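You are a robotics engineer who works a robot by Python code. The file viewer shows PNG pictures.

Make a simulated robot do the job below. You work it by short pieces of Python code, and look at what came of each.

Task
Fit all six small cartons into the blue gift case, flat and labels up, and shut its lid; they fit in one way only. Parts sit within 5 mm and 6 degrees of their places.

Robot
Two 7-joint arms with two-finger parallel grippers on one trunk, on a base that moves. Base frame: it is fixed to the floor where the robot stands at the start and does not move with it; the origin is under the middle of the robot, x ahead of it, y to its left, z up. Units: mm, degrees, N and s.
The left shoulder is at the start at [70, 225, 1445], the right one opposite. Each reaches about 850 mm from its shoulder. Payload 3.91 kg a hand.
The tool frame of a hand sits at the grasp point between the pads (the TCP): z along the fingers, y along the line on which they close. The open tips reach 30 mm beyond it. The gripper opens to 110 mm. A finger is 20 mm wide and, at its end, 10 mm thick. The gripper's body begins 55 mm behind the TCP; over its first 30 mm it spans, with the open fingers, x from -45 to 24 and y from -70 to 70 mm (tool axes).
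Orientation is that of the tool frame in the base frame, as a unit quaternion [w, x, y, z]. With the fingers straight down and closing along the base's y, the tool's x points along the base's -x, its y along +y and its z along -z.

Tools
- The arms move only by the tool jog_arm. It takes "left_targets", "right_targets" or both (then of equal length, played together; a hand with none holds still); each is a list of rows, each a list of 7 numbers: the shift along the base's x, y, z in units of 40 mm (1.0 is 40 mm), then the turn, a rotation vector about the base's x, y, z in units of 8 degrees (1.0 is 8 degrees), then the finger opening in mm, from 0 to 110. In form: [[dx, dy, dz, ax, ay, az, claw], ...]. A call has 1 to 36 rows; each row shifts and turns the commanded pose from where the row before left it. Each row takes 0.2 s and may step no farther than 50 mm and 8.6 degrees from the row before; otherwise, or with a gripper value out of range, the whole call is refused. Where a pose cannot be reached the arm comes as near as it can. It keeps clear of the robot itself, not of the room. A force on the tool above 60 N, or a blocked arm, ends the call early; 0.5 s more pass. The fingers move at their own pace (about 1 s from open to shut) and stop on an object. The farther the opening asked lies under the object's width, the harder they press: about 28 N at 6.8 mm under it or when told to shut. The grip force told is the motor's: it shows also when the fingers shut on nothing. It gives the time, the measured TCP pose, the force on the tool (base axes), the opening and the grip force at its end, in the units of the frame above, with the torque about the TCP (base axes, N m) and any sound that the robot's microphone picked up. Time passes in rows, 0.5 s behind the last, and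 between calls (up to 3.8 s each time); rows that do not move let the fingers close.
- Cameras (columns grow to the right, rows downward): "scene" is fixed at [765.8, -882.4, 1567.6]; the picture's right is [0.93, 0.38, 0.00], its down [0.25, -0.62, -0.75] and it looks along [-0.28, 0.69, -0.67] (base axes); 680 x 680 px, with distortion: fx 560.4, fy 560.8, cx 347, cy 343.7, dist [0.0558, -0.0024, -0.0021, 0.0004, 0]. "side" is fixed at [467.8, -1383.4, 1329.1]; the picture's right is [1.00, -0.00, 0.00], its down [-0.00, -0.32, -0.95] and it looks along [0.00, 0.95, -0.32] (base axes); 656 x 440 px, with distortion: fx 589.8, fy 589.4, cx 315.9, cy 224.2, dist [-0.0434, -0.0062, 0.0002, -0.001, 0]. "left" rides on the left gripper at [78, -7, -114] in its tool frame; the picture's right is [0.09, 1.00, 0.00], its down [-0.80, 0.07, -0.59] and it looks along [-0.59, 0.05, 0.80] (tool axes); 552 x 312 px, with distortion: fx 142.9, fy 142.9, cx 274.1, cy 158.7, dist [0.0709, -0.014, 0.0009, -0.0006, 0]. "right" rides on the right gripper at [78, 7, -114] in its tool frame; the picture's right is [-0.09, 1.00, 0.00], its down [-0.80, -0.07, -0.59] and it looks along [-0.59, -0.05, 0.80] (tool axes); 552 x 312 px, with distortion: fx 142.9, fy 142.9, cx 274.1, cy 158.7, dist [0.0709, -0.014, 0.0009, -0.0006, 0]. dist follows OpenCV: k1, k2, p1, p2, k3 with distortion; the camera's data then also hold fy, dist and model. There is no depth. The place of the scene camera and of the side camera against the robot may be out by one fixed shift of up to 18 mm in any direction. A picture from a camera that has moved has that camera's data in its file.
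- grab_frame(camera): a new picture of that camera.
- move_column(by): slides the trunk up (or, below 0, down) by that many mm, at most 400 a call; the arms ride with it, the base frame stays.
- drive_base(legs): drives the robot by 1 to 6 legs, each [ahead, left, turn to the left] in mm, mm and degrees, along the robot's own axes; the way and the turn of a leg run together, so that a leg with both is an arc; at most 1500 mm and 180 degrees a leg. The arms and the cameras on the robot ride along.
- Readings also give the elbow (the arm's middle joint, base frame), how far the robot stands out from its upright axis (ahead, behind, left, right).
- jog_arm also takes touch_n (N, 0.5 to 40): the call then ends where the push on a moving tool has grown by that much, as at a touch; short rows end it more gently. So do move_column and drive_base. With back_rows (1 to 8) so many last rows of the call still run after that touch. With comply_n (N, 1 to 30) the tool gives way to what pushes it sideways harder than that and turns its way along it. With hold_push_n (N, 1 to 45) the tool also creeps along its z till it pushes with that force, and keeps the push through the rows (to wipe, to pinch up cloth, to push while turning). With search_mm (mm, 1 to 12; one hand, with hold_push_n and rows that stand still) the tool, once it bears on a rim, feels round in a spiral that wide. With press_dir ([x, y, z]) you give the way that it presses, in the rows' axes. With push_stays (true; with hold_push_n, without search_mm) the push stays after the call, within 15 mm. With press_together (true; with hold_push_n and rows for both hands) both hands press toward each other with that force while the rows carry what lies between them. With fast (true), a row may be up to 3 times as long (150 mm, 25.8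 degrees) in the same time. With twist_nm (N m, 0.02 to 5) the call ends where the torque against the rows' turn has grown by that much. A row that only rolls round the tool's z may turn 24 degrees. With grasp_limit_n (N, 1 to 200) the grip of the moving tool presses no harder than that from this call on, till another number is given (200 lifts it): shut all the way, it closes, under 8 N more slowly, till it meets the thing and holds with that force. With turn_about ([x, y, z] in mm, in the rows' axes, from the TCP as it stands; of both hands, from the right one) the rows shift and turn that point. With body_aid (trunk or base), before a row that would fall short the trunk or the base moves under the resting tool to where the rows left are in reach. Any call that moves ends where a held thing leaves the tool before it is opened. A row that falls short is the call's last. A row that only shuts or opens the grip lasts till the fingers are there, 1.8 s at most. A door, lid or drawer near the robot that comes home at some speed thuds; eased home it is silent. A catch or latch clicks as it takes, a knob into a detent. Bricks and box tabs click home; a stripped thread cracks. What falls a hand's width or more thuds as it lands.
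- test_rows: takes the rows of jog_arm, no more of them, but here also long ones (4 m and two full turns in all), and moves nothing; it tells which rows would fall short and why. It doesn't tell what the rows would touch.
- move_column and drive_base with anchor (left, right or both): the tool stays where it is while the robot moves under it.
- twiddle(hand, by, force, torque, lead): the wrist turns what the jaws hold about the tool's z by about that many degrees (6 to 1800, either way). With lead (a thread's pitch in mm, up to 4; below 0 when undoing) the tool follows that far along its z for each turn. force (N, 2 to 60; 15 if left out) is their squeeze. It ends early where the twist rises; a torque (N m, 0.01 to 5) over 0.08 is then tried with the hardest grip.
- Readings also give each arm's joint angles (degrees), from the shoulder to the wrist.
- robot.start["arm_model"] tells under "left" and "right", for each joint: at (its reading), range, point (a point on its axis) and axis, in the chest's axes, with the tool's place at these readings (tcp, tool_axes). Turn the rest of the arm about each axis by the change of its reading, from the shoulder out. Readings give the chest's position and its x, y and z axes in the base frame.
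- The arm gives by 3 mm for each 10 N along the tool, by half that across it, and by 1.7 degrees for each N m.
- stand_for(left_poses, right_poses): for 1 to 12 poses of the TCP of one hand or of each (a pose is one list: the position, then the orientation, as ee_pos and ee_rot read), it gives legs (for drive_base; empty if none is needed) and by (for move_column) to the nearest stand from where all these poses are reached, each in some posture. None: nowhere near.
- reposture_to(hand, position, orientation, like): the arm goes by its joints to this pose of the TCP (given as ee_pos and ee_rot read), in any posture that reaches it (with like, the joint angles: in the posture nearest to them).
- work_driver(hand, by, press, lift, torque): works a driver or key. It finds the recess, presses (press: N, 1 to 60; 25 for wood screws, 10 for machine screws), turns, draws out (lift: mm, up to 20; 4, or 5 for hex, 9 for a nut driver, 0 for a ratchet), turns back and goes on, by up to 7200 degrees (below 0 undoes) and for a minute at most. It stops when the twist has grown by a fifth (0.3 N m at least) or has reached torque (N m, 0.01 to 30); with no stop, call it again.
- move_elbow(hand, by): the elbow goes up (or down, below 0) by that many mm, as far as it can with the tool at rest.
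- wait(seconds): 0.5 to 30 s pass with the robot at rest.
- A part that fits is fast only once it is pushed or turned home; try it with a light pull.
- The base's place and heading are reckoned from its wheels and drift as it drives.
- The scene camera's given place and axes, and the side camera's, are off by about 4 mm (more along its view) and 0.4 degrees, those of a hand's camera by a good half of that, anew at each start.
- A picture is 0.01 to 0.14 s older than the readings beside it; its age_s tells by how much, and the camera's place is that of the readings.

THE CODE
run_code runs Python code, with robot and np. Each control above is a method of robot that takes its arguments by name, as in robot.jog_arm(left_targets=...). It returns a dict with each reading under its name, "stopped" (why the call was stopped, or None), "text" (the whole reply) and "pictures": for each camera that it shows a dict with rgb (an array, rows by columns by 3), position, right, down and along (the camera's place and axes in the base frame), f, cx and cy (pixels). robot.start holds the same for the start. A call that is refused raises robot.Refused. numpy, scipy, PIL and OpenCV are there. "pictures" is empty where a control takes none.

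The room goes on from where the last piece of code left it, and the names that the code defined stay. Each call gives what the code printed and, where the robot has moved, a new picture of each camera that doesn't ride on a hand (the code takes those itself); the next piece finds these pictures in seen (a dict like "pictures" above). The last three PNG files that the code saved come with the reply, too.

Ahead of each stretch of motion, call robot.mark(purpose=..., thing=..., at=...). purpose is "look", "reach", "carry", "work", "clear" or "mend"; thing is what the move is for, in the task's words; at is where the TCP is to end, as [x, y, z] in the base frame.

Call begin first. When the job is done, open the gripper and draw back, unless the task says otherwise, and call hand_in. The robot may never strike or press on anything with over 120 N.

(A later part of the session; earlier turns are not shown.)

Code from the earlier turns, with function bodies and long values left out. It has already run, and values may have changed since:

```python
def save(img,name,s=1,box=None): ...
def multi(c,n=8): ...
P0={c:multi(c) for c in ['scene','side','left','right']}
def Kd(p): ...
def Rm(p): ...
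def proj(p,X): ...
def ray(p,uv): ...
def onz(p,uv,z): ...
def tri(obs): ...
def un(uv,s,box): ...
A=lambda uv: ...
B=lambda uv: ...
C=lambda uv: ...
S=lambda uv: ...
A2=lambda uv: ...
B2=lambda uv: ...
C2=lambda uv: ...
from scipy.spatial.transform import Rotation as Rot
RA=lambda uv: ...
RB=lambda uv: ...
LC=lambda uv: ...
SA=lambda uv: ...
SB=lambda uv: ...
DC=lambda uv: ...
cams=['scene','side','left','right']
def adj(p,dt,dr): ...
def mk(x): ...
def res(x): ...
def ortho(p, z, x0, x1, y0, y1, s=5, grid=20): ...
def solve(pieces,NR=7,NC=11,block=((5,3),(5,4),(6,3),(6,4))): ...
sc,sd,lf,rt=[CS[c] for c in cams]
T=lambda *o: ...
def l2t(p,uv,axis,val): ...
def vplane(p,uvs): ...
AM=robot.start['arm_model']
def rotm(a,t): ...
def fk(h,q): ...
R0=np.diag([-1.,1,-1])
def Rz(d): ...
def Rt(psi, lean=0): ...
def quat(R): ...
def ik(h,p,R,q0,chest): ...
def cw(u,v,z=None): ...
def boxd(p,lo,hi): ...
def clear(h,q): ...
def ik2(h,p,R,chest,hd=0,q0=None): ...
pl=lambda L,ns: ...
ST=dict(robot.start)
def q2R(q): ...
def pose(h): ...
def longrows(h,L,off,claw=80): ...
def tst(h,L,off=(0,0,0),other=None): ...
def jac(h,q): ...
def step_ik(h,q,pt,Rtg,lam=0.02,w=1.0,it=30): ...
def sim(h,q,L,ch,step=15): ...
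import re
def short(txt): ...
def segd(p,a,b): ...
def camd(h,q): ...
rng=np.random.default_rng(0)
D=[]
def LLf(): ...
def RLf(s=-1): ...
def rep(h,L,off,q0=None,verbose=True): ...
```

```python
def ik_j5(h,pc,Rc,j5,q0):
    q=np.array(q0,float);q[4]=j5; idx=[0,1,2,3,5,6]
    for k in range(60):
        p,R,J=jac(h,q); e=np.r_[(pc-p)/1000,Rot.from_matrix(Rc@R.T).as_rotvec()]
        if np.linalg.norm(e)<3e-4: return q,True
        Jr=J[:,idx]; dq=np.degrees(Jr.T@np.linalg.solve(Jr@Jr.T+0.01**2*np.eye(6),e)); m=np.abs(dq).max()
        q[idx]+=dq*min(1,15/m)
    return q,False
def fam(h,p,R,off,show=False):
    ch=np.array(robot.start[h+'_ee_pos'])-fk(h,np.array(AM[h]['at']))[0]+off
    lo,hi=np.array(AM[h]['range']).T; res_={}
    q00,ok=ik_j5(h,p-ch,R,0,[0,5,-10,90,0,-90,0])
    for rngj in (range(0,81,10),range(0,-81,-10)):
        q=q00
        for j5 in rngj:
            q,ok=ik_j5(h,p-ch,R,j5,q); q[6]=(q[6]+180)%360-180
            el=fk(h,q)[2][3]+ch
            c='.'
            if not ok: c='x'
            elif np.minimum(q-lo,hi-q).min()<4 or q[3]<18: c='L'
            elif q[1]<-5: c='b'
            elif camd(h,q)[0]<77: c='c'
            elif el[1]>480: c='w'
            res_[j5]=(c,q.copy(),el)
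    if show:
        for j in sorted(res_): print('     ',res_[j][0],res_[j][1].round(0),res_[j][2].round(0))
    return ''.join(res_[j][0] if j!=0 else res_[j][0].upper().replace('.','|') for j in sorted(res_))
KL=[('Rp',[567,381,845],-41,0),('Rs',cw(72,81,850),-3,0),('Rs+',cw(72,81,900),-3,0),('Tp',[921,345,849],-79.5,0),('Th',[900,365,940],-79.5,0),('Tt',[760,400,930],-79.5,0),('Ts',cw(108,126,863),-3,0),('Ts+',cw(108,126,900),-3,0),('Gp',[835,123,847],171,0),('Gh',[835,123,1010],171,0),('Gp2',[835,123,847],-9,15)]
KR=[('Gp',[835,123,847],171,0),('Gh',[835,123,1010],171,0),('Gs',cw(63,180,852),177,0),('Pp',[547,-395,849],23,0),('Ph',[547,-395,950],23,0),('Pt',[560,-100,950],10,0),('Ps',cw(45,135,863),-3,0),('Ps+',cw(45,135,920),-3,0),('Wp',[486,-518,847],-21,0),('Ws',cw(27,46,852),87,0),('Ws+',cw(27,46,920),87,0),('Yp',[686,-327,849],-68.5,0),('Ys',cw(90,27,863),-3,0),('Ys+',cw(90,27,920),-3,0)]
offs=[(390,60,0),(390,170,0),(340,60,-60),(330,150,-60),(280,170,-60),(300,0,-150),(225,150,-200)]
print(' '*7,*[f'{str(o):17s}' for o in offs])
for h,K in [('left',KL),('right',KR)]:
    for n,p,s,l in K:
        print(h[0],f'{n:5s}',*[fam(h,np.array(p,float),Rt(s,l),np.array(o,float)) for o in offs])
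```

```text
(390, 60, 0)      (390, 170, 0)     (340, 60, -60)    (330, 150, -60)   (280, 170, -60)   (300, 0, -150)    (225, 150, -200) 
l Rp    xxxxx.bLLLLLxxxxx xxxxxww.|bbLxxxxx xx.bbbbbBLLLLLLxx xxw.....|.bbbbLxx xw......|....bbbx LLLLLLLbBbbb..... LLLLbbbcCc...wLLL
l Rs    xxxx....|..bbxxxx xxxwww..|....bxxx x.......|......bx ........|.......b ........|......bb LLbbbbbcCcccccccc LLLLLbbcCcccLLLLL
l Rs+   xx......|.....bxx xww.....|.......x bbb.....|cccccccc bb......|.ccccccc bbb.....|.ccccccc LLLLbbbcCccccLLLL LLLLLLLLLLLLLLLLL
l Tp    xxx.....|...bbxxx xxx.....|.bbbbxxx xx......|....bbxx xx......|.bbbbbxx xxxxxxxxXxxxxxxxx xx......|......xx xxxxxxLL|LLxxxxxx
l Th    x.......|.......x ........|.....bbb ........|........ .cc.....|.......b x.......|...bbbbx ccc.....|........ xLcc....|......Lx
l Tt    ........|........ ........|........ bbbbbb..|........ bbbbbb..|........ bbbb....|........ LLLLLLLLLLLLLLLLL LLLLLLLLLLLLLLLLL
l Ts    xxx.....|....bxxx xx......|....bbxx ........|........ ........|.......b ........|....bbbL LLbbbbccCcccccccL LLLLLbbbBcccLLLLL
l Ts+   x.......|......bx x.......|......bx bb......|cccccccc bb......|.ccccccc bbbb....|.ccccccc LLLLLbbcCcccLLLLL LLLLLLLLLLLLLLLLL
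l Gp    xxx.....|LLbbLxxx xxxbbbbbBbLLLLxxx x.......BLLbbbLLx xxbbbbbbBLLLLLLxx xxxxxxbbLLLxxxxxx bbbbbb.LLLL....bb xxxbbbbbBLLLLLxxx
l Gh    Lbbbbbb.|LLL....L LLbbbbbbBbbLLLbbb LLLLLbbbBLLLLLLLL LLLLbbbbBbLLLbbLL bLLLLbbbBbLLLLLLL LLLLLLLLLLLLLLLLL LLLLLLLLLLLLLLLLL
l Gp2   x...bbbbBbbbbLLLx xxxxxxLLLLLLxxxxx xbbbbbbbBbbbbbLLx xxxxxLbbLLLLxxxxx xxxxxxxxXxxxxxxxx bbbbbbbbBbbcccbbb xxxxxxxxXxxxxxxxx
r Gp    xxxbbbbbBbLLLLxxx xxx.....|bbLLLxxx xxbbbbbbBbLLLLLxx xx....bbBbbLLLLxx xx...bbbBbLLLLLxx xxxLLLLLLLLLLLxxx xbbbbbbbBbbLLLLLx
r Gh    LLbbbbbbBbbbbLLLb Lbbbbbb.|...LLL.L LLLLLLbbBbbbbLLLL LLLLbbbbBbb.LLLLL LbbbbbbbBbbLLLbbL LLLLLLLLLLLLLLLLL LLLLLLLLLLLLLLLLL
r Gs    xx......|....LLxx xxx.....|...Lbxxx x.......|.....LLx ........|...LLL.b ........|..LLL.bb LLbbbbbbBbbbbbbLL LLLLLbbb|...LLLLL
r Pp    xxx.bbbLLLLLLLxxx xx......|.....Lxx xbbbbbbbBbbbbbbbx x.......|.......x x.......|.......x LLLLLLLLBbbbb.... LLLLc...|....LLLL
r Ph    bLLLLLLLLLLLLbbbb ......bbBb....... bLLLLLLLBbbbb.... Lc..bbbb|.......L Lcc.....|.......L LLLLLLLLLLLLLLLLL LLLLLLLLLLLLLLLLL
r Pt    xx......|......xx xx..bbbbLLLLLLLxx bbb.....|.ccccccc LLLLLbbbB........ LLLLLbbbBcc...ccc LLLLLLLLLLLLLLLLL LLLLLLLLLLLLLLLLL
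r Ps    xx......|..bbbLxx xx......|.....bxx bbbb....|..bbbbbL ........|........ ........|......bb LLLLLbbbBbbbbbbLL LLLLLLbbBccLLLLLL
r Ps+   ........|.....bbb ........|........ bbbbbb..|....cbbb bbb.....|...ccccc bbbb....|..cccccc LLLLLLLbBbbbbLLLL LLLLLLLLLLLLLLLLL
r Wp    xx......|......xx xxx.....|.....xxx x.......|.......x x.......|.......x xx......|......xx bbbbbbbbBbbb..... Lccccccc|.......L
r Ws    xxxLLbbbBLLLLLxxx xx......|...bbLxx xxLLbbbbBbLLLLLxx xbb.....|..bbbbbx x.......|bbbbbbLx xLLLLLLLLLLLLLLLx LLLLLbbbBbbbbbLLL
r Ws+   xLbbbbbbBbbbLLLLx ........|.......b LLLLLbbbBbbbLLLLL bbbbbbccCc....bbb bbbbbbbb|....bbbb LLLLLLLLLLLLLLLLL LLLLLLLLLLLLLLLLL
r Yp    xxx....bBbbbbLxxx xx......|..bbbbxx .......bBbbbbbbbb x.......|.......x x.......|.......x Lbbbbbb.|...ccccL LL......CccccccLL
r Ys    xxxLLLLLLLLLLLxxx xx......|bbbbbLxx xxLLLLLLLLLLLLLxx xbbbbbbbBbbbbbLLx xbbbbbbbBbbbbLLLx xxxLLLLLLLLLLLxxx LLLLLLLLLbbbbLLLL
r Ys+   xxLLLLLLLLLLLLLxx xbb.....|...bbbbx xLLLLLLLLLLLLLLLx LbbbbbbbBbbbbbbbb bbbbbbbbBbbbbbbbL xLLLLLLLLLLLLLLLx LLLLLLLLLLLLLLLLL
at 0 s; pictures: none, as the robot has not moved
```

```python
print('column',T((sc,(135,245)),(sd,(94,208))), l2t(sd,[(110,195),(112,245),(135,400)],1,60), l2t(sd,[(94,208),(120,435)],1,-90))
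off=np.array([390,170,0.])
LL=[('0',[884,470,1012],-35),('Th0',[895,365,1015],-79.5),('Th',[905,352,920],-79.5),('Tp',[921,345,849],-79.5),('Th',[915,350,900],-79.5),('c',[830,390,930],-79.5),('c',[720,400,970],-70),('c',[665,300,940],-30),('c',cw(100,126,895),-3),('Ts',cw(108,126,863),-3),('c',cw(95,126,900),-3),('a',[560,370,895],-41),('Rp',[567,381,845],-41),('b',[567,381,890],-41),('b',cw(72,81,890),-3),('Rs',cw(72,81,850),-3),('c',cw(72,81,900),-3),('park',[620,400,980],-45)]
print(tst('left',LL,off)); rep('left',LL,off)
RL=[('0',[775,85,1005],(5,-12)),('0',[800,100,1005],(60,-5)),('0',[815,110,1005],(120,0)),('Gh',[835,123,1005],171),('Gp',[835,123,847],171),('Gh',[835,123,1010],171),('c',[720,128,1010],(175,12)),('c',cw(63,180,930),177),('Gs',cw(63,180,852),177),('c',cw(63,180,925),177),('c',[590,-100,945],110),
    ('a',[547,-395,920],23),('Pp',[547,-395,849],23),('a',[547,-395,930],23),('a',[590,-230,955],60),('a',[600,30,950],140),('a',cw(45,135,900),177),('Ps',cw(45,135,863),177),('a',cw(45,135,920),177),('c',[590,-100,945],110),('a',[486,-518,920],-21),('Wp',[486,-518,847],-21)]
print(tst('right',RL,off)); o=rep('right',RL,off)
```

```text
column (array([-33.9, -94. , 922.7]), [array([-1.2, -1.3]), array([1.1, 1.1])]) [[-51.3  60.  912.6]
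 [-61.5  60.  776.4]
 [-50.7  60.  296.9]] [[-37.7 -90.  924.2]
 [-48.7 -90.  292.9]]
every row is in reach
    0 [ 884  470 1012] [  12.    7.   -2.   89.   37. -103.  -71.] cam 74 J2 7 e 0
    Th0 [ 895  365 1015] [  12.    2.  -11.   90.   22. -102.  -90.] cam 102 J2 2 e 0
    Th [905 352 920] [ 14.  -3.  -7.  72.  20. -86. -92.] cam 123 J2 -3 e 0
    Tp [921 345 849] [ 21.  -6.  -2.  50.  16. -71. -91.] cam 136 J2 -6 e 0
    Th [915 350 900] [ 16.  -5.  -6.  65.  19. -82. -92.] cam 136 J2 -6 e 0
    c [830 390 930] [ -1.   0.  -5.  91.  21. -90. -96.] cam 133 J2 -3 e 0
    c [720 400 970] [-22.   5.  -8. 116.  28. -94. -89.] cam 125 J2 1 e 0
    c [665 300 940] [-22.  13. -35. 114.  51. -87. -44.] cam 92 J2 6 e 0
    c [671. 184. 895.] [-13.  -2. -47.  92.  63. -78. -20.] cam 88 J2 -2 e 0
    Ts [679. 184. 863.] [-15.  -8. -38.  86.  53. -71. -19.] cam 98 J2 -8 e 0
    c [666. 185. 900.] [-12.  -1. -48.  93.  66. -79. -21.] cam 92 J2 -5 e 0
    a [560 370 895] [-52.  -0.  -8. 119.  16. -67. -51.] cam 93 J2 0 e 0
    Rp [567 381 845] [-46.  -5.  -2. 109.   9. -62. -51.] cam 122 J2 -5 e 0
    b [567 381 890] [-51.  -2.  -4. 118.  12. -67. -52.] cam 120 J2 -4 e 0
    b [645. 231. 890.] [-22.   0. -39.  99.  60. -75. -25.] cam 99 J2 0 e 0
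    Rs [645. 231. 850.] [-25.  -7. -30.  93.  49. -66. -23.] cam 105 J2 -7 e 0
    c [645. 231. 900.] [-20.   2. -42. 101.  65. -77. -27.] cam 97 J2 -4 e 0
    park [620 400 980] [-42.   7. -11. 130.  42. -87. -74.] cam 93 J2 5 e 0
right hand would fall short: row 12 (row 12: the arm would meet the robot's body; short by 298.0 mm and 87.0 degrees; another posture of the arm reaches the last pose; with body_aid the robot looks for a place from which the rows are in reach)
    0 [ 775   85 1005] [ -9.  12. -30. 114.   2. -89.  25.] cam 74 J2 7 e 0
    0 [ 800  100 1005] [ -5.  -6. -14. 104. -25. -98. -23.] cam 69 J2 -6 e 0
    0 [ 815  110 1005] [   2.  -11.   -9.   95.  -47. -104.  -63.] cam 70 J2 -11 e 0
    Gh [ 835  123 1005] [   9.  -16.   -4.   86.  -66. -106. -100.] cam 96 J2 -16 e 0
    Gp [835 123 847] [ 21.   5. -38.  59. -45. -66. -94.] cam 125 J2 -11 e 0
    Gh [ 835  123 1010] [  10.  -19.    0.   85.  -73. -109.  -96.] cam 118 J2 -19 e 0
    c [ 720  128 1010] [ -10.   -3.  -20.  110.  -84. -101.  -73.] cam 105 J2 -18 e 0
    c [632. 132. 930.] [ -9.  10. -34. 103. -83. -87. -60.] cam 105 J2 -2 e 0
    Gs [632. 132. 852.] [  9.  24. -64.  92. -51. -66. -64.] cam 113 J2 18 e 0
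    c [632. 132. 925.] [ -6.  12. -38. 101. -84. -84. -54.] cam 105 J2 12 e 0
    c [ 590 -100  945] [-41.  34.   5. 123. -69. -60. -24.] cam 104 J2 14 e 0
    a [ 547 -395  920] [-40.  32.  45.  84. -73. -39.  14.] cam 119 J2 29 e 0
    Pp [ 547 -395  849] [-34.  32.  36.  71. -59. -37.   2.] cam 139 J2 32 e 0
    a [ 547 -395  930] [-40.  32.  47.  85. -76. -39.  16.] cam 139 J2 32 e 0
    a [ 590 -230  955] [-43.  29.  31. 114. -80. -48.  10.] cam 129 J2 29 e 0
    a [600  30 950] [-26.  18. -15. 119. -84. -81. -35.] cam 96 J2 18 e 0
    a [616. 178. 900.] [  5.  15. -57.  95. -69. -77. -51.] cam 96 J2 15 e 0
    Ps [616. 178. 863.] [ 12.  17. -68.  89. -55. -69. -55.] cam 116 J2 17 e 0
    a [616. 178. 920.] [ -0.  10. -49.  97. -80. -83. -48.] cam 101 J2 10 e 0
    c [ 590 -100  945] [-39.  45.  -2. 123. -65. -55. -16.] cam 99 J2 12 e 0
    a [ 486 -518  920] [-39.  46.  47.  53. -69. -25.  39.] cam 123 J2 36 e 0
    Wp [ 486 -518  847] [-23.  48.  34.  32. -57. -22.  25.] cam 156 J2 47 e 0
at 0 s; pictures: scene, side
```

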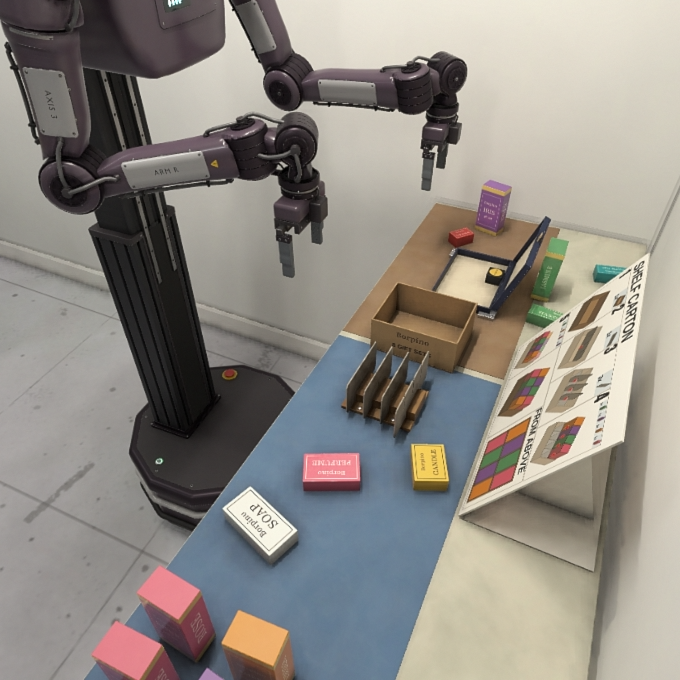

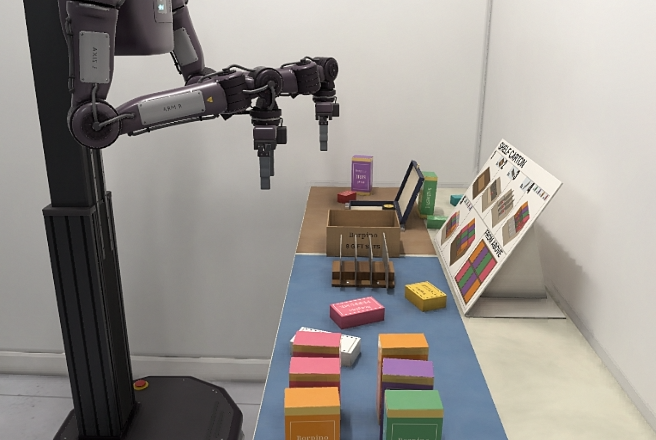

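```python
def psilean(R):
    M=R@R0.T; y=M[:,1]; psi=np.degrees(np.arctan2(-y[0],y[1])); N=Rz(-psi)@M
    return psi,np.degrees(np.arctan2(N[0,2],N[2,2]))
CLAW={'left':110.,'right':110.}
def plan(h,wps,win=1.6,start=None):
    """wps: (pos,psi,lean,claw,speed mm/row). returns poses per row"""
    p,R=pose(h) if start is None else start
    ps,ln=psilean(R); ps+=360*round((wps[0][1]-ps)/360)
    Rres=R@Rt(ps,ln).T
    V=[np.r_[p,ps,ln,CLAW[h]]];Tm=[0]
    for w in wps:
        v=np.r_[np.array(w[0],float),w[1],w[2],w[3]]; d=v-V[-1]
        Tm.append(Tm[-1]+max(np.linalg.norm(d[:3])/w[4],np.hypot(d[3],d[4])/8.2,0.05)); V.append(v)
    V=np.array(V); tot=Tm[-1]+win; N=int(np.ceil(tot)); out=[]
    rv=Rot.from_matrix(Rres).as_rotvec()
    for k in range(1,N+1):
        t=tot*k/N-np.linspace(0,win,21)
        v=np.array([np.interp(t,Tm,V[:,j]).mean() for j in range(6)])
        out.append((v[:3],Rot.from_rotvec(rv*max(0,1-k/min(N,4))).as_matrix()@Rt(v[3],v[4]),v[5]))
    return out
def torows(h,path,start=None):
    p,R=pose(h) if start is None else start; rows=[]
    for q,R2,c in path:
        rows.append([float(x) for x in list((q-p)/40)+list(np.degrees(Rot.from_matrix(R2@R.T).as_rotvec())/8)+[min(110,max(0,c))]]); p,R=q,R2
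    return rows
def pad(a,b):
    n=max(len(a),len(b))
    return a+[[0.]*6+[a[-1][6]]]*(n-len(a)), b+[[0.]*6+[b[-1][6]]]*(n-len(b))
def show(r,hs=('left','right')):
    print('t',r['time'],'stopped',r['stopped'])
    for h in hs:
        print(' ',h,r[h+'_ee_pos'],np.round(psilean(q2R(r[h+'_ee_rot'])),2).tolist(),'F',r[h+'_ft_force'],'M',r[h+'_moment'],'w',r[h+'_gripper_width'],'g',r[h+'_grasp_force'],'q',r[h+'_joint angles'])
    known=set(robot.start.keys())
    for k in r:
        if k not in known: print('  ',k,r[k])
def upd(r):
    for k,v in r.items():
        if k not in('pictures',): ST[k]=v
    return r
def jog(left=None,right=None,**kw):
    if left is not None and right is not None: left,right=pad(left,right)
    a={}
    if left is not None: a['left_targets']=left
    if right is not None: a['right_targets']=right
    r=upd(robot.jog_arm(**a,**kw))
    if left is not None: CLAW['left']=left[-1][6]
    if right is not None: CLAW['right']=right[-1][6]
    show(r,[h for h,x in (('left',left),('right',right)) if x is not None]); return r
def test(left=None,right=None):
    if left is not None and right is not None: left,right=pad(left,right)
    a={}
    if left is not None: a['left_targets']=left
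    if right is not None: a['right_targets']=right
    return robot.test_rows(**a)['text']
pl_=plan('left',[([496,300,1012],-35,0,100,40),([505,200,1015],-79.5,0,92,40)])
pr_=plan('right',[([385,-80,1005],8,-10,100,30),([410,-65,1005],60,-5,80,30),([425,-50,1005],120,0,60,30),([432,-42,1005],171,0,56,30)])
rl,rr=torows('left',pl_),torows('right',pr_)
print(len(rl),len(rr),np.linalg.norm(np.array(rr)[:,3:6],axis=1).max()*8,test(rl,rr))
```

```text
12 24 7.890585538136028 every row is in reach
at 0 s; pictures: scene, side
```

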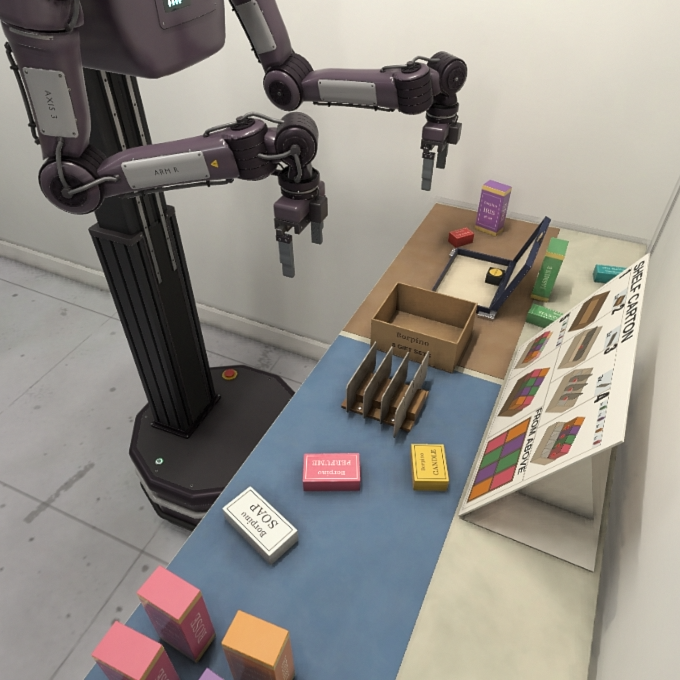

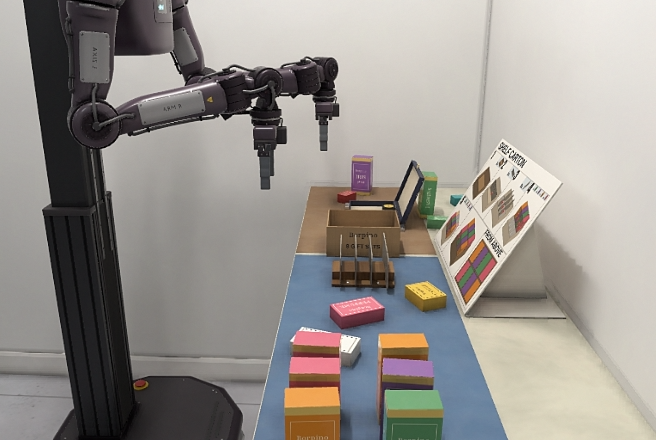

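```python
robot.mark(purpose='reach',thing='green and teal small cartons',at=[432,-42,1005])
r=jog(rl,rr)
P1={c:multi(c) for c in ['left','right']}
save(P1['left']['rgb'],'a.png',2.5); save(P1['right']['rgb'],'b.png',2.5)
print(r['chest position'],r['left_elbow'],r['right_elbow'],r['stands out'])
```

```text
t 6.1 stopped None
  left [504.6, 198.3, 1016.6] [-79.45, 0.07] F [0.8, 0.2, -0.7] M [-0.01, 0.02, 0.01] w 91.7 g 0.0 q [11.4, 1.9, -9.2, 90.7, 17.9, -102.0, -88.3]
  right [431.3, -42.3, 1007.2] [171.17, 0.25] F [0.0, 0.2, 0.4] M [0.0, 0.03, -0.01] w 56.2 g 0.1 q [3.7, -8.7, -15.2, 94.3, -37.7, -102.5, -118.3]
   left joints allow a turn about the tool's z of [130.0, -60.0]
   right joints allow a turn about the tool's z of [120.0, 0.0]
[4.9, 0.8, 1445.6] [149.4, 231.9, 1156.0] [106.1, -174.0, 1153.0] [566.0, 265.0, 300.0, 287.0]
at 6 s; pictures: scene, side, a.png, b.png
```

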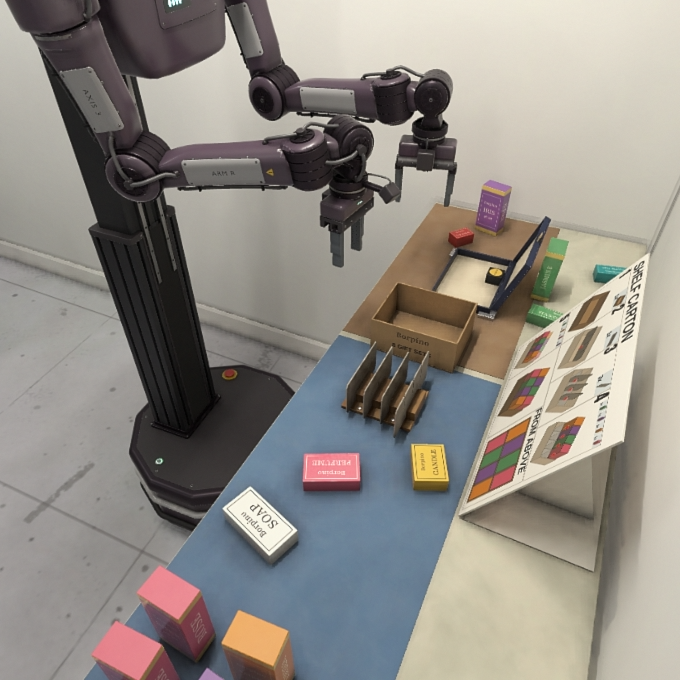

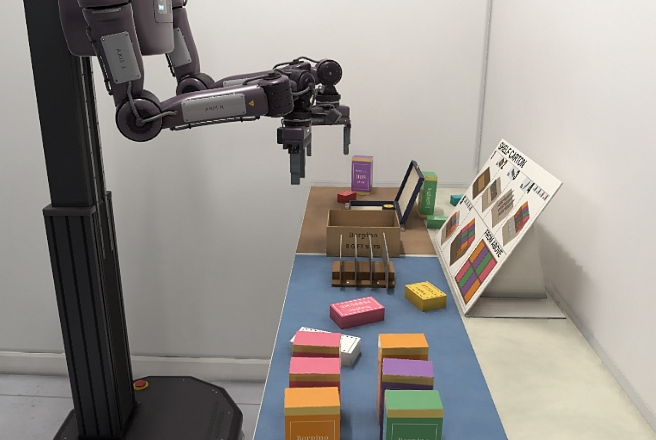

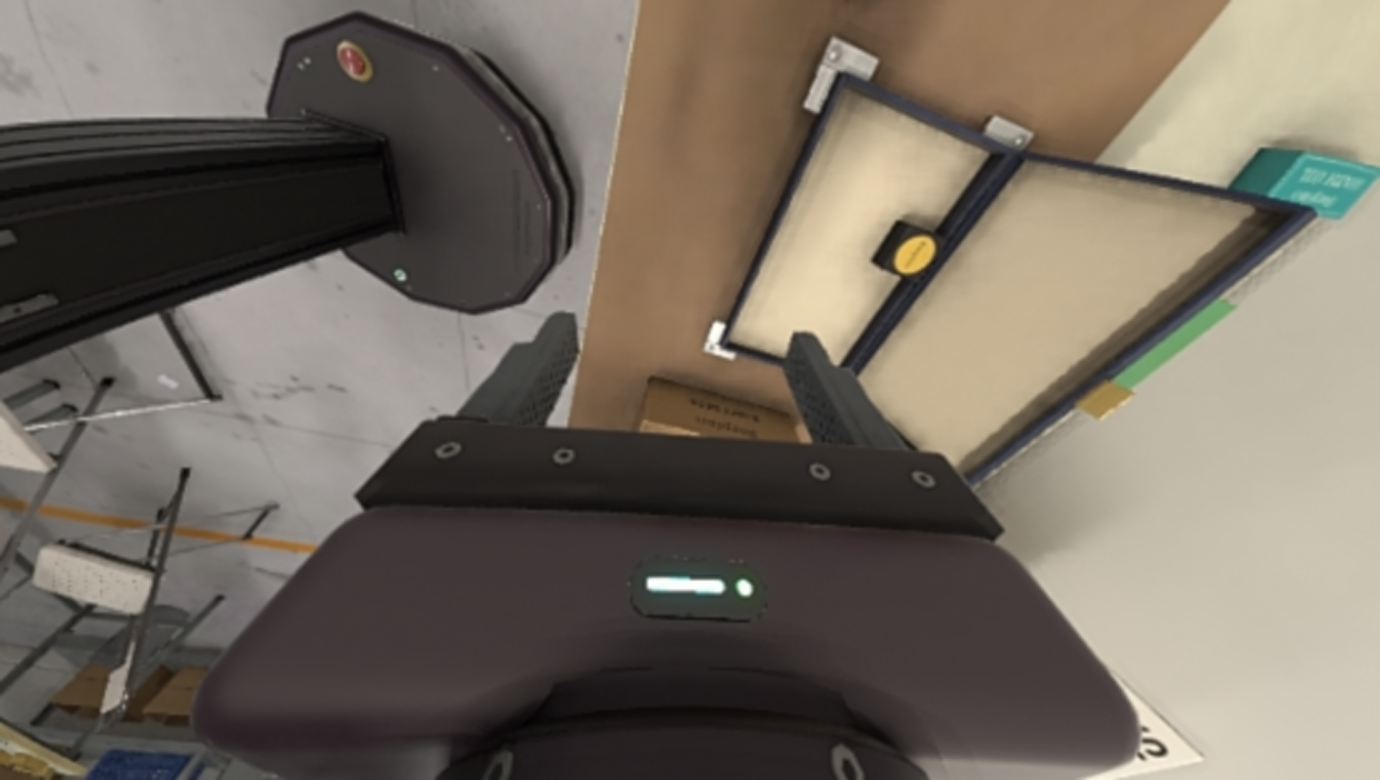

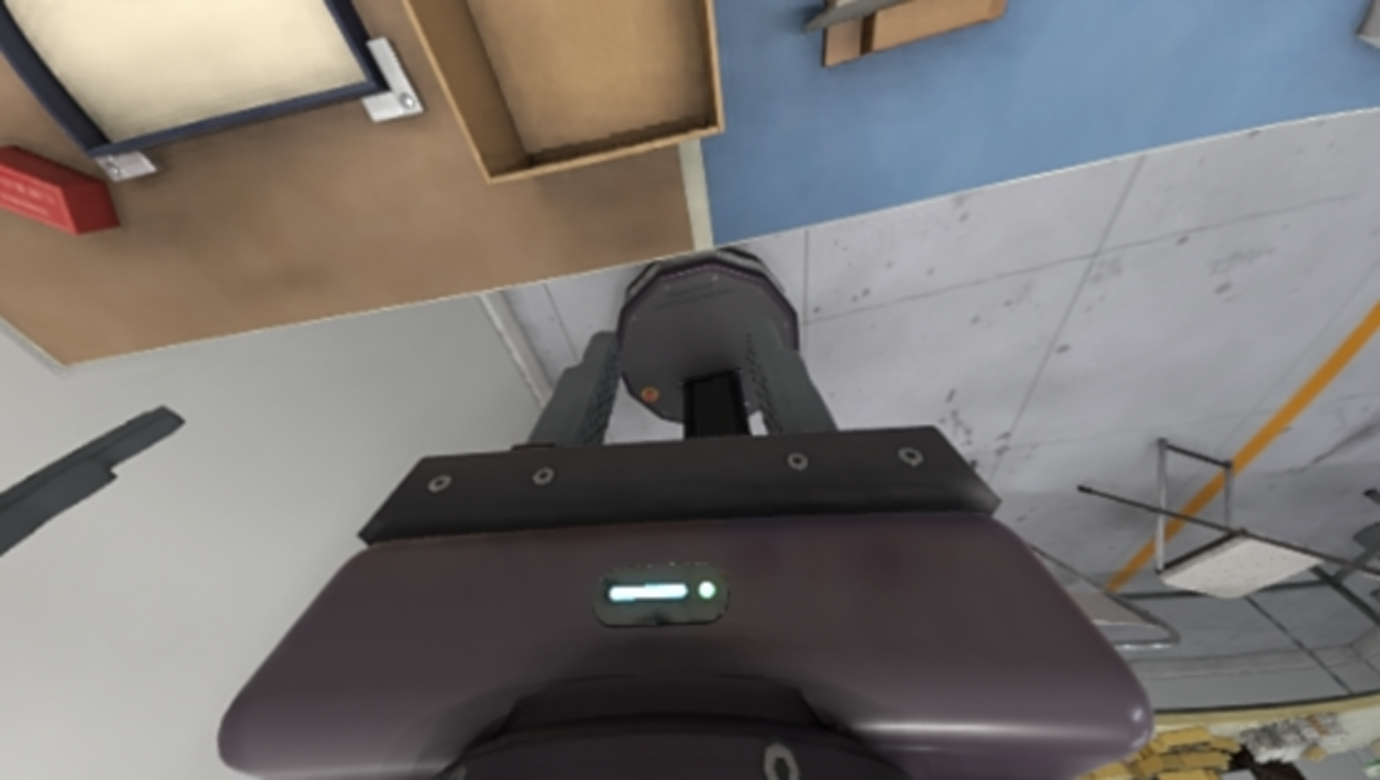

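```python
save(P1['left']['rgb'],'a.png',6,(270,0,552,210))
l1=P1['left']
print(onz(l1,un([(1380,170),(1343,218),(1305,151),(1282,195)],2.5,(0,0)),827.5), onz(l1,un([(1262,149)],2.5,(0,0)),800))
print('tab',T((l1,un((1134,396),2.5,(0,0))),(sc,A2((1058,243)))),T((l1,un((1100,420),2.5,(0,0))),(sc,A2((1013,325)))))
print('lid corner',T((l1,un((1316,210),2.5,(0,0))),(sc,A2((1088,100))),(sd,B((663,150)))))
save(P0['side']['rgb'],'b.png',14,(385,150,445,235))
```

```text
[[950.9 373.2 827.5]
 [960.6 342.6 827.5]
 [884.7 363.9 827.5]
 [899.4 340.4 827.5]] [[889.1 364.  800. ]]
tab (array([756.5, 219.2, 959.6]), [array([-0.7, -0.1]), array([ 0.2, -0.2])]) (array([755. , 197.8, 954.2]), [array([-6. , -1.1]), array([ 2.3, -2. ])])
lid corner (array([754.8, 313.3, 946.9]), [array([-2.1,  0.2]), array([ 0.9, -0.1]), array([-0.4, -0.2])])
at 6 s; pictures: a.png, b.png
```

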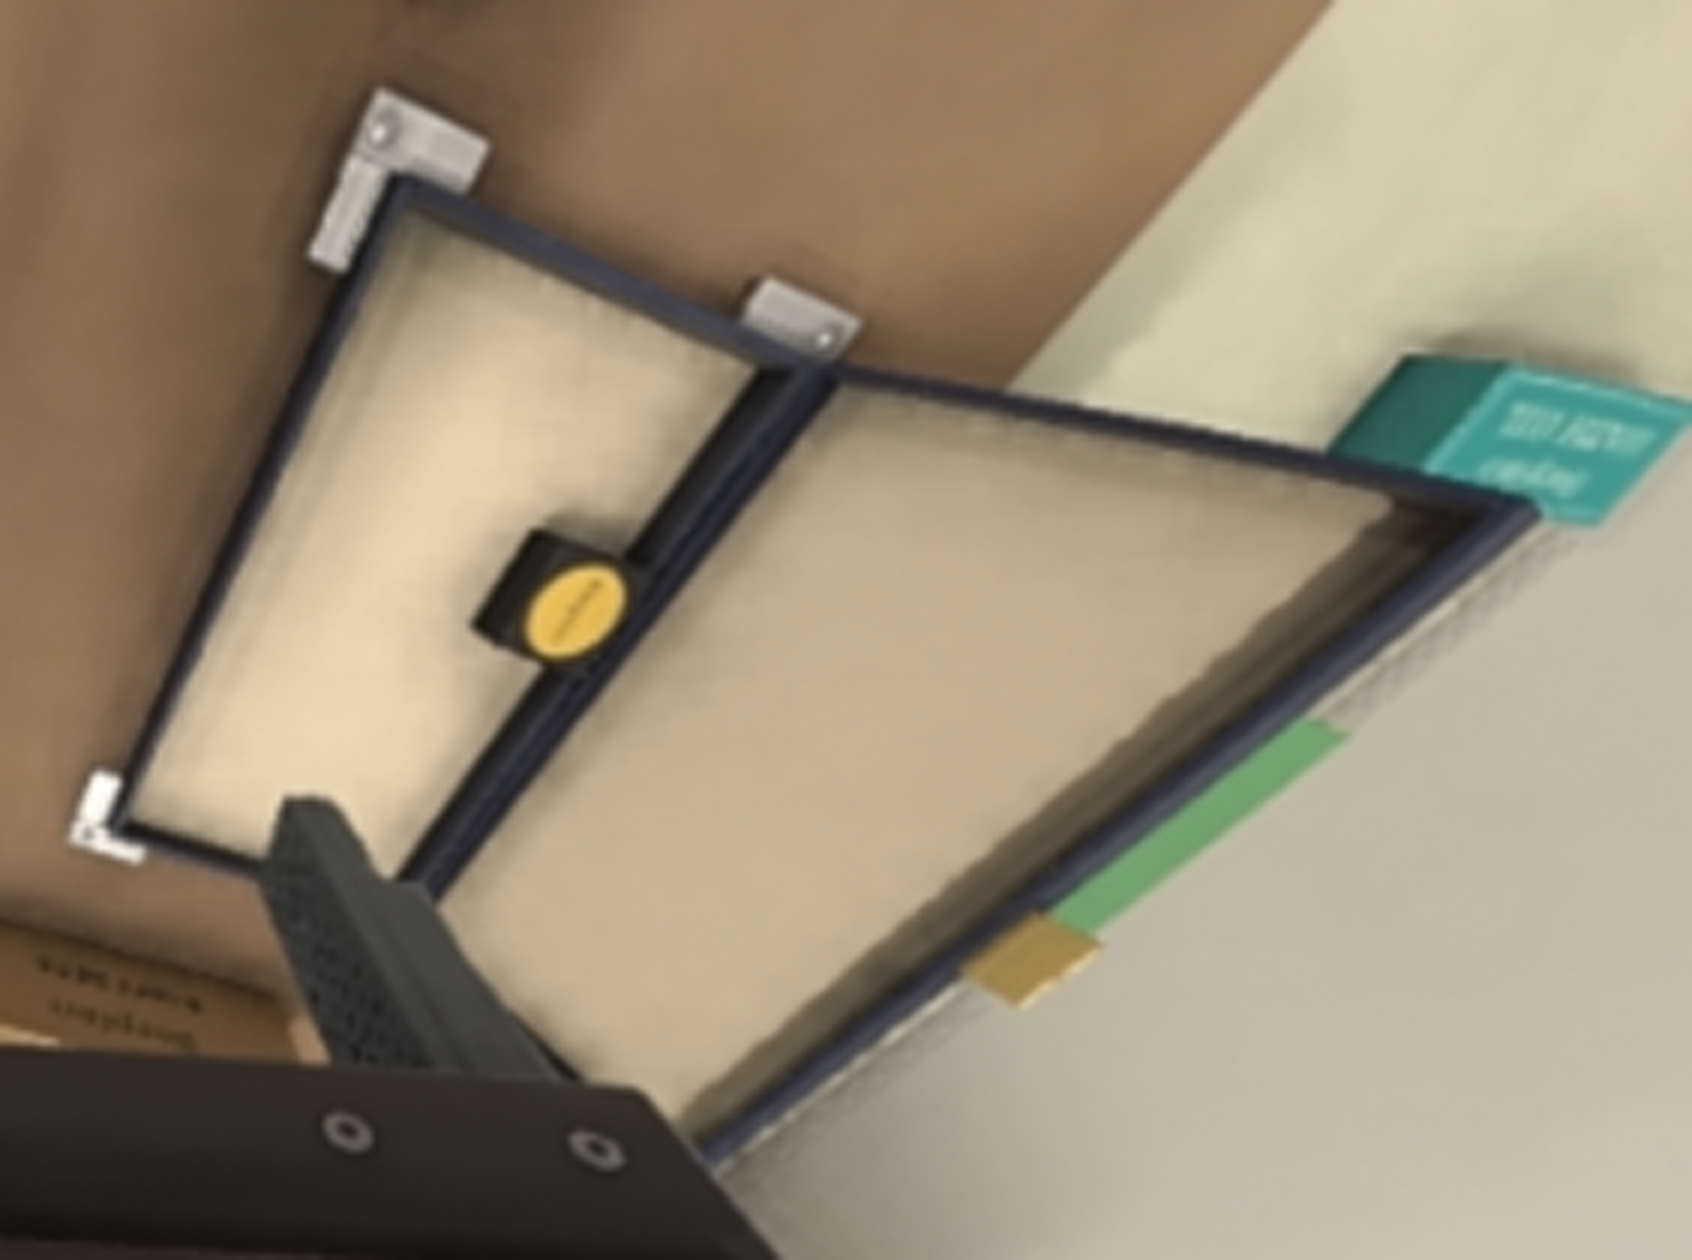

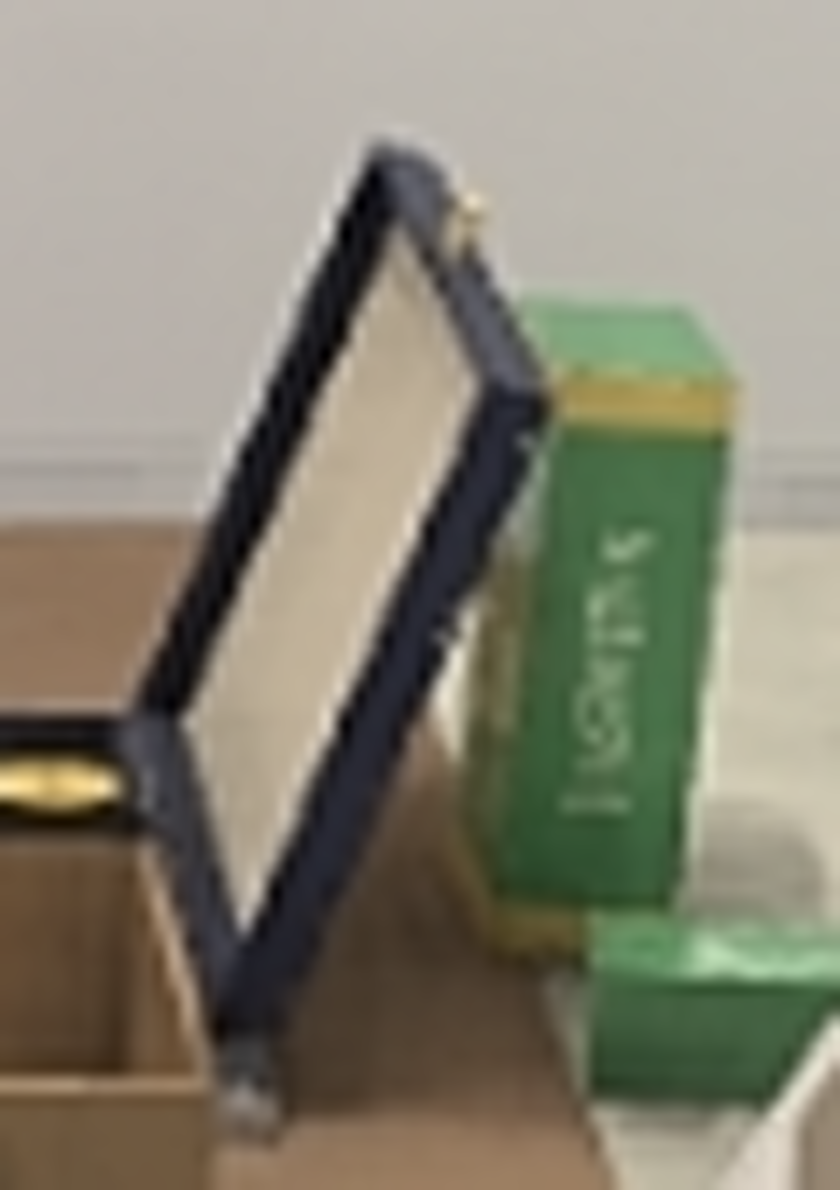

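```python
robot.mark(purpose='reach',thing='green small carton',at=[820,130,1007])
r=upd(robot.drive_base(legs=[[388,172,0]])); show(r)
print(r['robot x, y, heading'],r['chest position'])
P2={c:multi(c) for c in cams}
save(P2['left']['rgb'],'a.png',2.5); save(P2['right']['rgb'],'b.png',2.5)
```

```text
t 10.5 stopped None
  left [886.8, 373.5, 1015.9] [-79.29, -0.09] F [0.0, -0.5, -0.4] M [-0.01, -0.02, -0.02] w 91.7 g 0.1 q [11.4, 2.0, -9.2, 90.8, 17.9, -102.1, -88.3]
  right [813.0, 131.0, 1005.3] [171.28, 0.25] F [-0.1, 1.1, 0.0] M [-0.01, 0.0, -0.02] w 56.2 g 0.0 q [3.4, -6.0, -19.7, 95.7, -24.0, -101.7, -127.5]
[380.3, 173.0, 0.3] [387.3, 174.3, 1444.9]
at 10 s; pictures: scene, side, a.png, b.png
```

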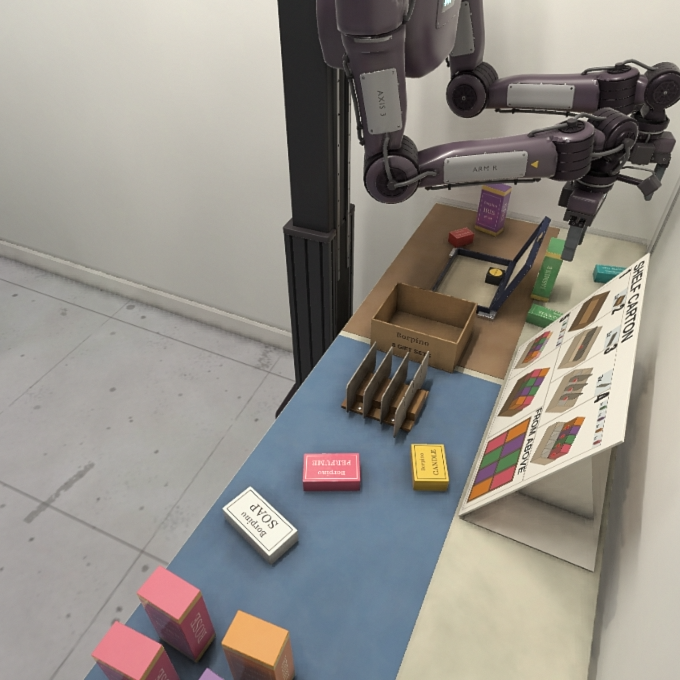

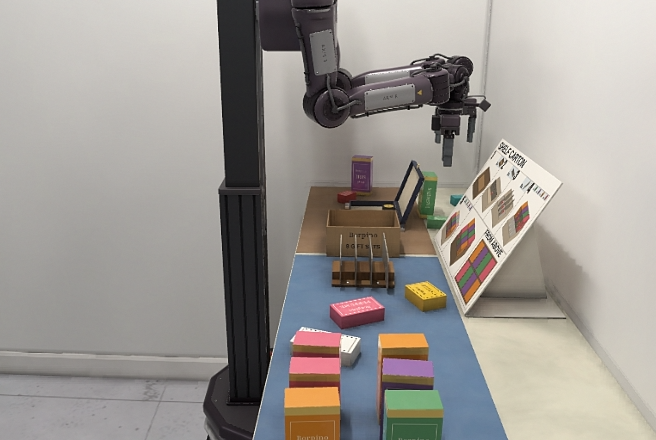

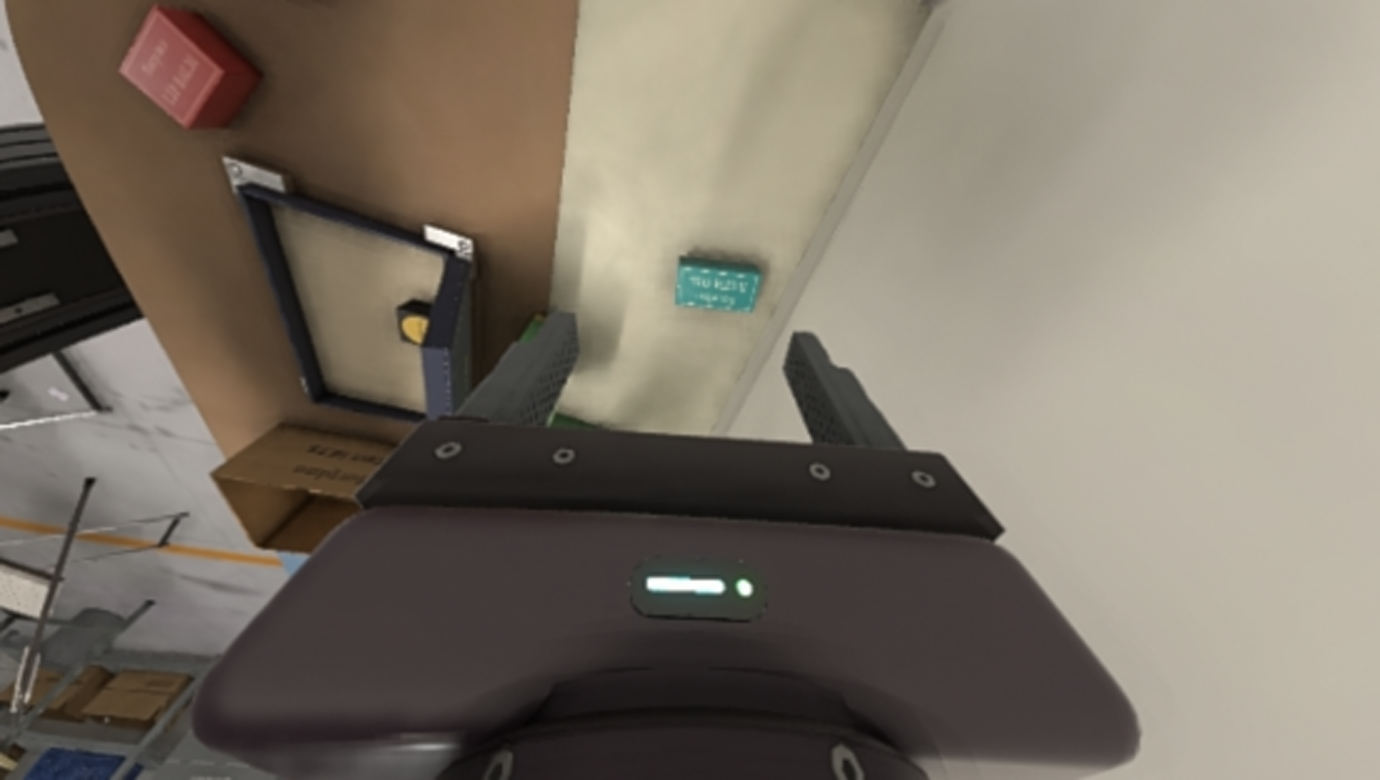

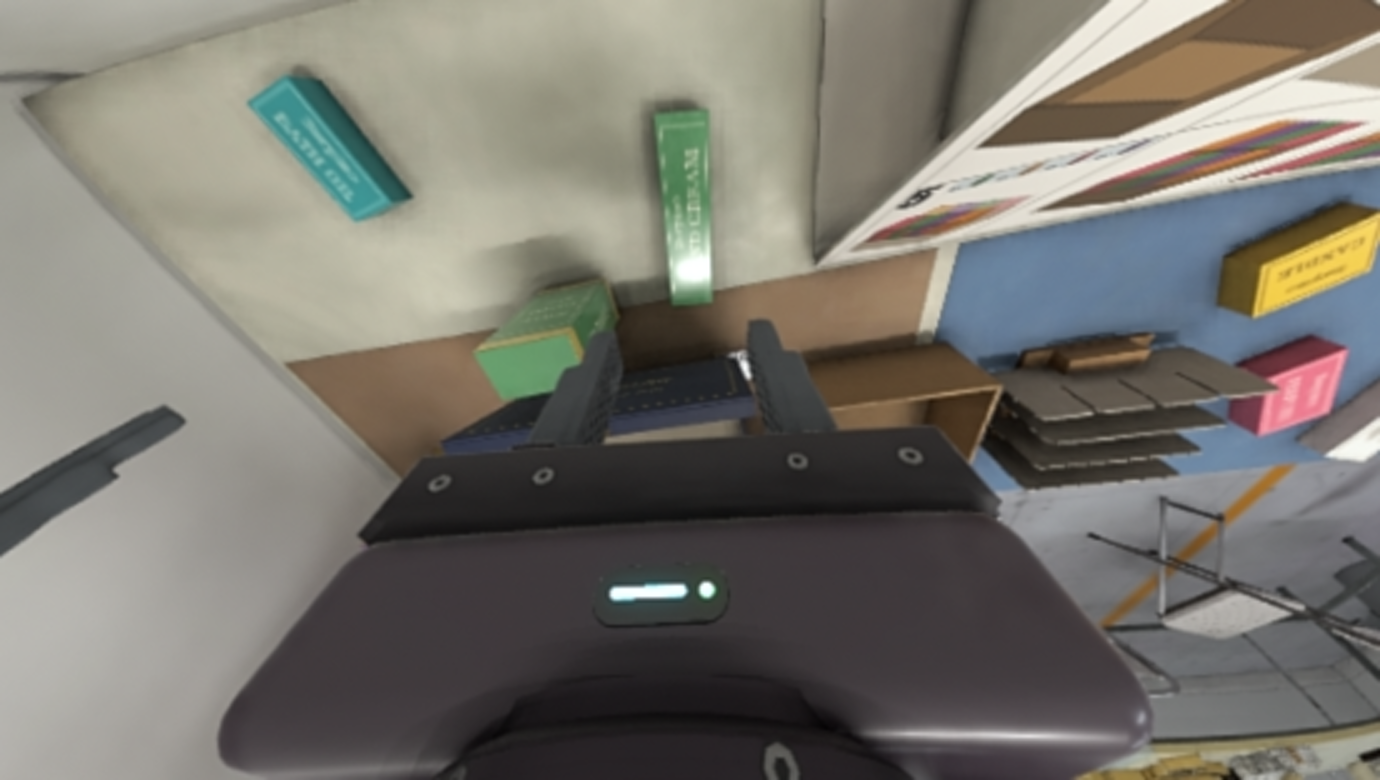

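```python
from scipy.ndimage import map_coordinates, gaussian_filter1d
def fproj(pos,R,p,X):
    Xc=(X-pos)@R.T; d=p['dist']; n=Xc[:,:2]/np.maximum(Xc[:,2:],1e-3); a,b=n[:,0],n[:,1]; r2=a*a+b*b
    k=1+d[0]*r2+d[1]*r2**2
    return np.c_[(a*k+2*d[2]*a*b+d[3]*(r2+2*a*a))*p['f']+p['cx'],(b*k+d[2]*(r2+2*b*b)+2*d[3]*a*b)*p['fy']+p['cy']],(Xc[:,2]>5)&(r2<4.5)
# camera in tool, as given
for h in ['left','right']:
    for p,s in [(P0[h],robot.start),(P2[h],ST)]:
        Rt_=q2R(s[h+'_ee_rot']); print(h,np.round(Rt_.T@(p['position']-np.array(s[h+'_ee_pos'])),2),np.round(Rm(p)@Rt_,4).tolist())
print(r['left_ee_rot'],r['right_ee_rot'])
l2,r2=P2['left'],P2['right']; U=lambda uv:un(uv,2.5,(0,0))
print('G',onz(r2,U([(654,112),(709,109),(713,303),(672,305)]),827.5))
print('T',onz(r2,U([(248,102),(287,74),(394,205),(355,221)]),827.5),onz(l2,U([(678,263),(762,271),(753,313),(675,304)]),827.5))
print('R',onz(l2,U([(155,6),(222,70),(187,129),(119,70)]),827.5))
print('Y',onz(r2,U([(1260,268),(1252,318),(1372,268)]),827.5),'P',onz(r2,U([(1347,349),(1328,415),(1262,435),(1265,378)]),827.5))
print('mat',onz(r2,U([(287,362),(938,248),(960,243)]),799.5), onz(sc,[(559.3,228.3),(500,378),(499,384)],799.5))
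```

```text
left [  76.7   -8.2 -115.8] [[0.0876, 0.9962, -0.0012], [-0.8022, 0.0698, -0.593], [-0.5906, 0.0529, 0.8052]]
left [  75.7   -8.6 -115.6] [[0.0885, 0.9961, -0.0002], [-0.8015, 0.0711, -0.5938], [-0.5914, 0.0527, 0.8046]]
right [  79.4    8.8 -113.7] [[-0.0875, 0.9962, 0.0019], [-0.8026, -0.0693, -0.5925], [-0.5901, -0.0533, 0.8056]]
right [  77.5    5.5 -114. ] [[-0.0896, 0.996, 0.0008], [-0.7986, -0.0714, -0.5976], [-0.5952, -0.0542, 0.8018]]
[0.001, 0.638, 0.77, 0.0] [0.002, 0.997, -0.076, 0.002]
G [[898.9 131.4 827.5]
 [892.1  97.8 827.5]
 [769.9 119.2 827.5]
 [776.5 153.4 827.5]]
T [[955.7 366.5 827.5]
 [961.  333.5 827.5]
 [890.9 323.3 827.5]
 [887.9 356.7 827.5]] [[882.  360.6 827.5]
 [950.9 373.2 827.5]
 [957.9 337.  827.5]
 [888.4 326.2 827.5]]
R [[568.  411.3 827.5]
 [592.4 389.8 827.5]
 [558.9 350.1 827.5]
 [533.6 373.1 827.5]]
Y [[ 692.7 -283.3  827.5]
 [ 646.2 -302.3  827.5]
 [ 672.6 -368.5  827.5]] P [[ 592.8 -399.6  827.5]
 [ 508.8 -435.   827.5]
 [ 493.3 -389.   827.5]
 [ 574.3 -348.9  827.5]]
mat [[795.  537.7 799.5]
 [757.9 -69.5 799.5]
 [757.5 -85.6 799.5]] [[791.8 544.2 799.5]
 [754.9 -68.  799.5]
 [756.2 -84.6 799.5]]
at 10 s; pictures: none, as the robot has not moved
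```

```python
np.set_printoptions(precision=2)
def nomR(h):
    sg=1 if h=='left' else -1
    M=np.array([[sg*0.0877,0.9961,0],[-0.8020,sg*0.0706,-0.5931],[-0.5908,sg*0.0520,0.8051]]); u,s,vt=np.linalg.svd(M); return u@vt
NOM={h:(np.array([78,-7 if h=='left' else 7,-114.]),nomR(h)) for h in ['left','right']}
def tcp_from_cam(h,p):
    Rtool=Rm(p).T@NOM[h][1]; return p['position']-Rtool@NOM[h][0],Rtool
for h,rows in [('left',rl),('right',rr)]:
    print(h,'cmd',np.array(rows)[:,:3].sum(0)*40)
    ts=[tcp_from_cam(h,P_[h]) for P_ in (P0,P1,P2)]
    for t,R in ts: print('  ',t,np.round(psilean(R),2),np.degrees(R[2,1]).round(2))
    print('   d',ts[1][0]-ts[0][0],ts[2][0]-ts[1][0])
for i in range(3):
    p=robot.grab_frame(camera='right')['pictures']['right']; print(p['position'],p['along'])
print(robot.grab_frame(camera='right')['text'])
```

```text
left cmd [  10.6 -119.9   -0. ]
   [ 495.7   318.8  1016.83] [-0.01 -0.1 ] -0.05
   [ 503.89  197.84 1017.63] [-79.47  -0.09] 0.06
   [ 885.75  370.84 1017.6 ] [-79.24  -0.14] 0.09
   d [   8.19 -120.96    0.8 ] [381.86 173.    -0.03]
right cmd [ 68.2  51.4 -10.7]
   [ 362.3   -91.79 1015.34] [0.01 0.05] -0.1
   [ 428.68  -41.42 1004.31] [171.01   0.05] 0.21
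   [ 812.12  132.95 1005.68] [171.17  -0.07] 0.13
   d [ 66.39  50.37 -11.03] [383.44 174.37   1.37]
[ 888.3  114.3 1119.6] [-0.58  0.14 -0.8 ]
[ 888.3  114.3 1119.6] [-0.58  0.14 -0.8 ]
[ 888.3  114.3 1119.6] [-0.58  0.14 -0.8 ]
taken
at 10 s; pictures: none, as the robot has not moved
```

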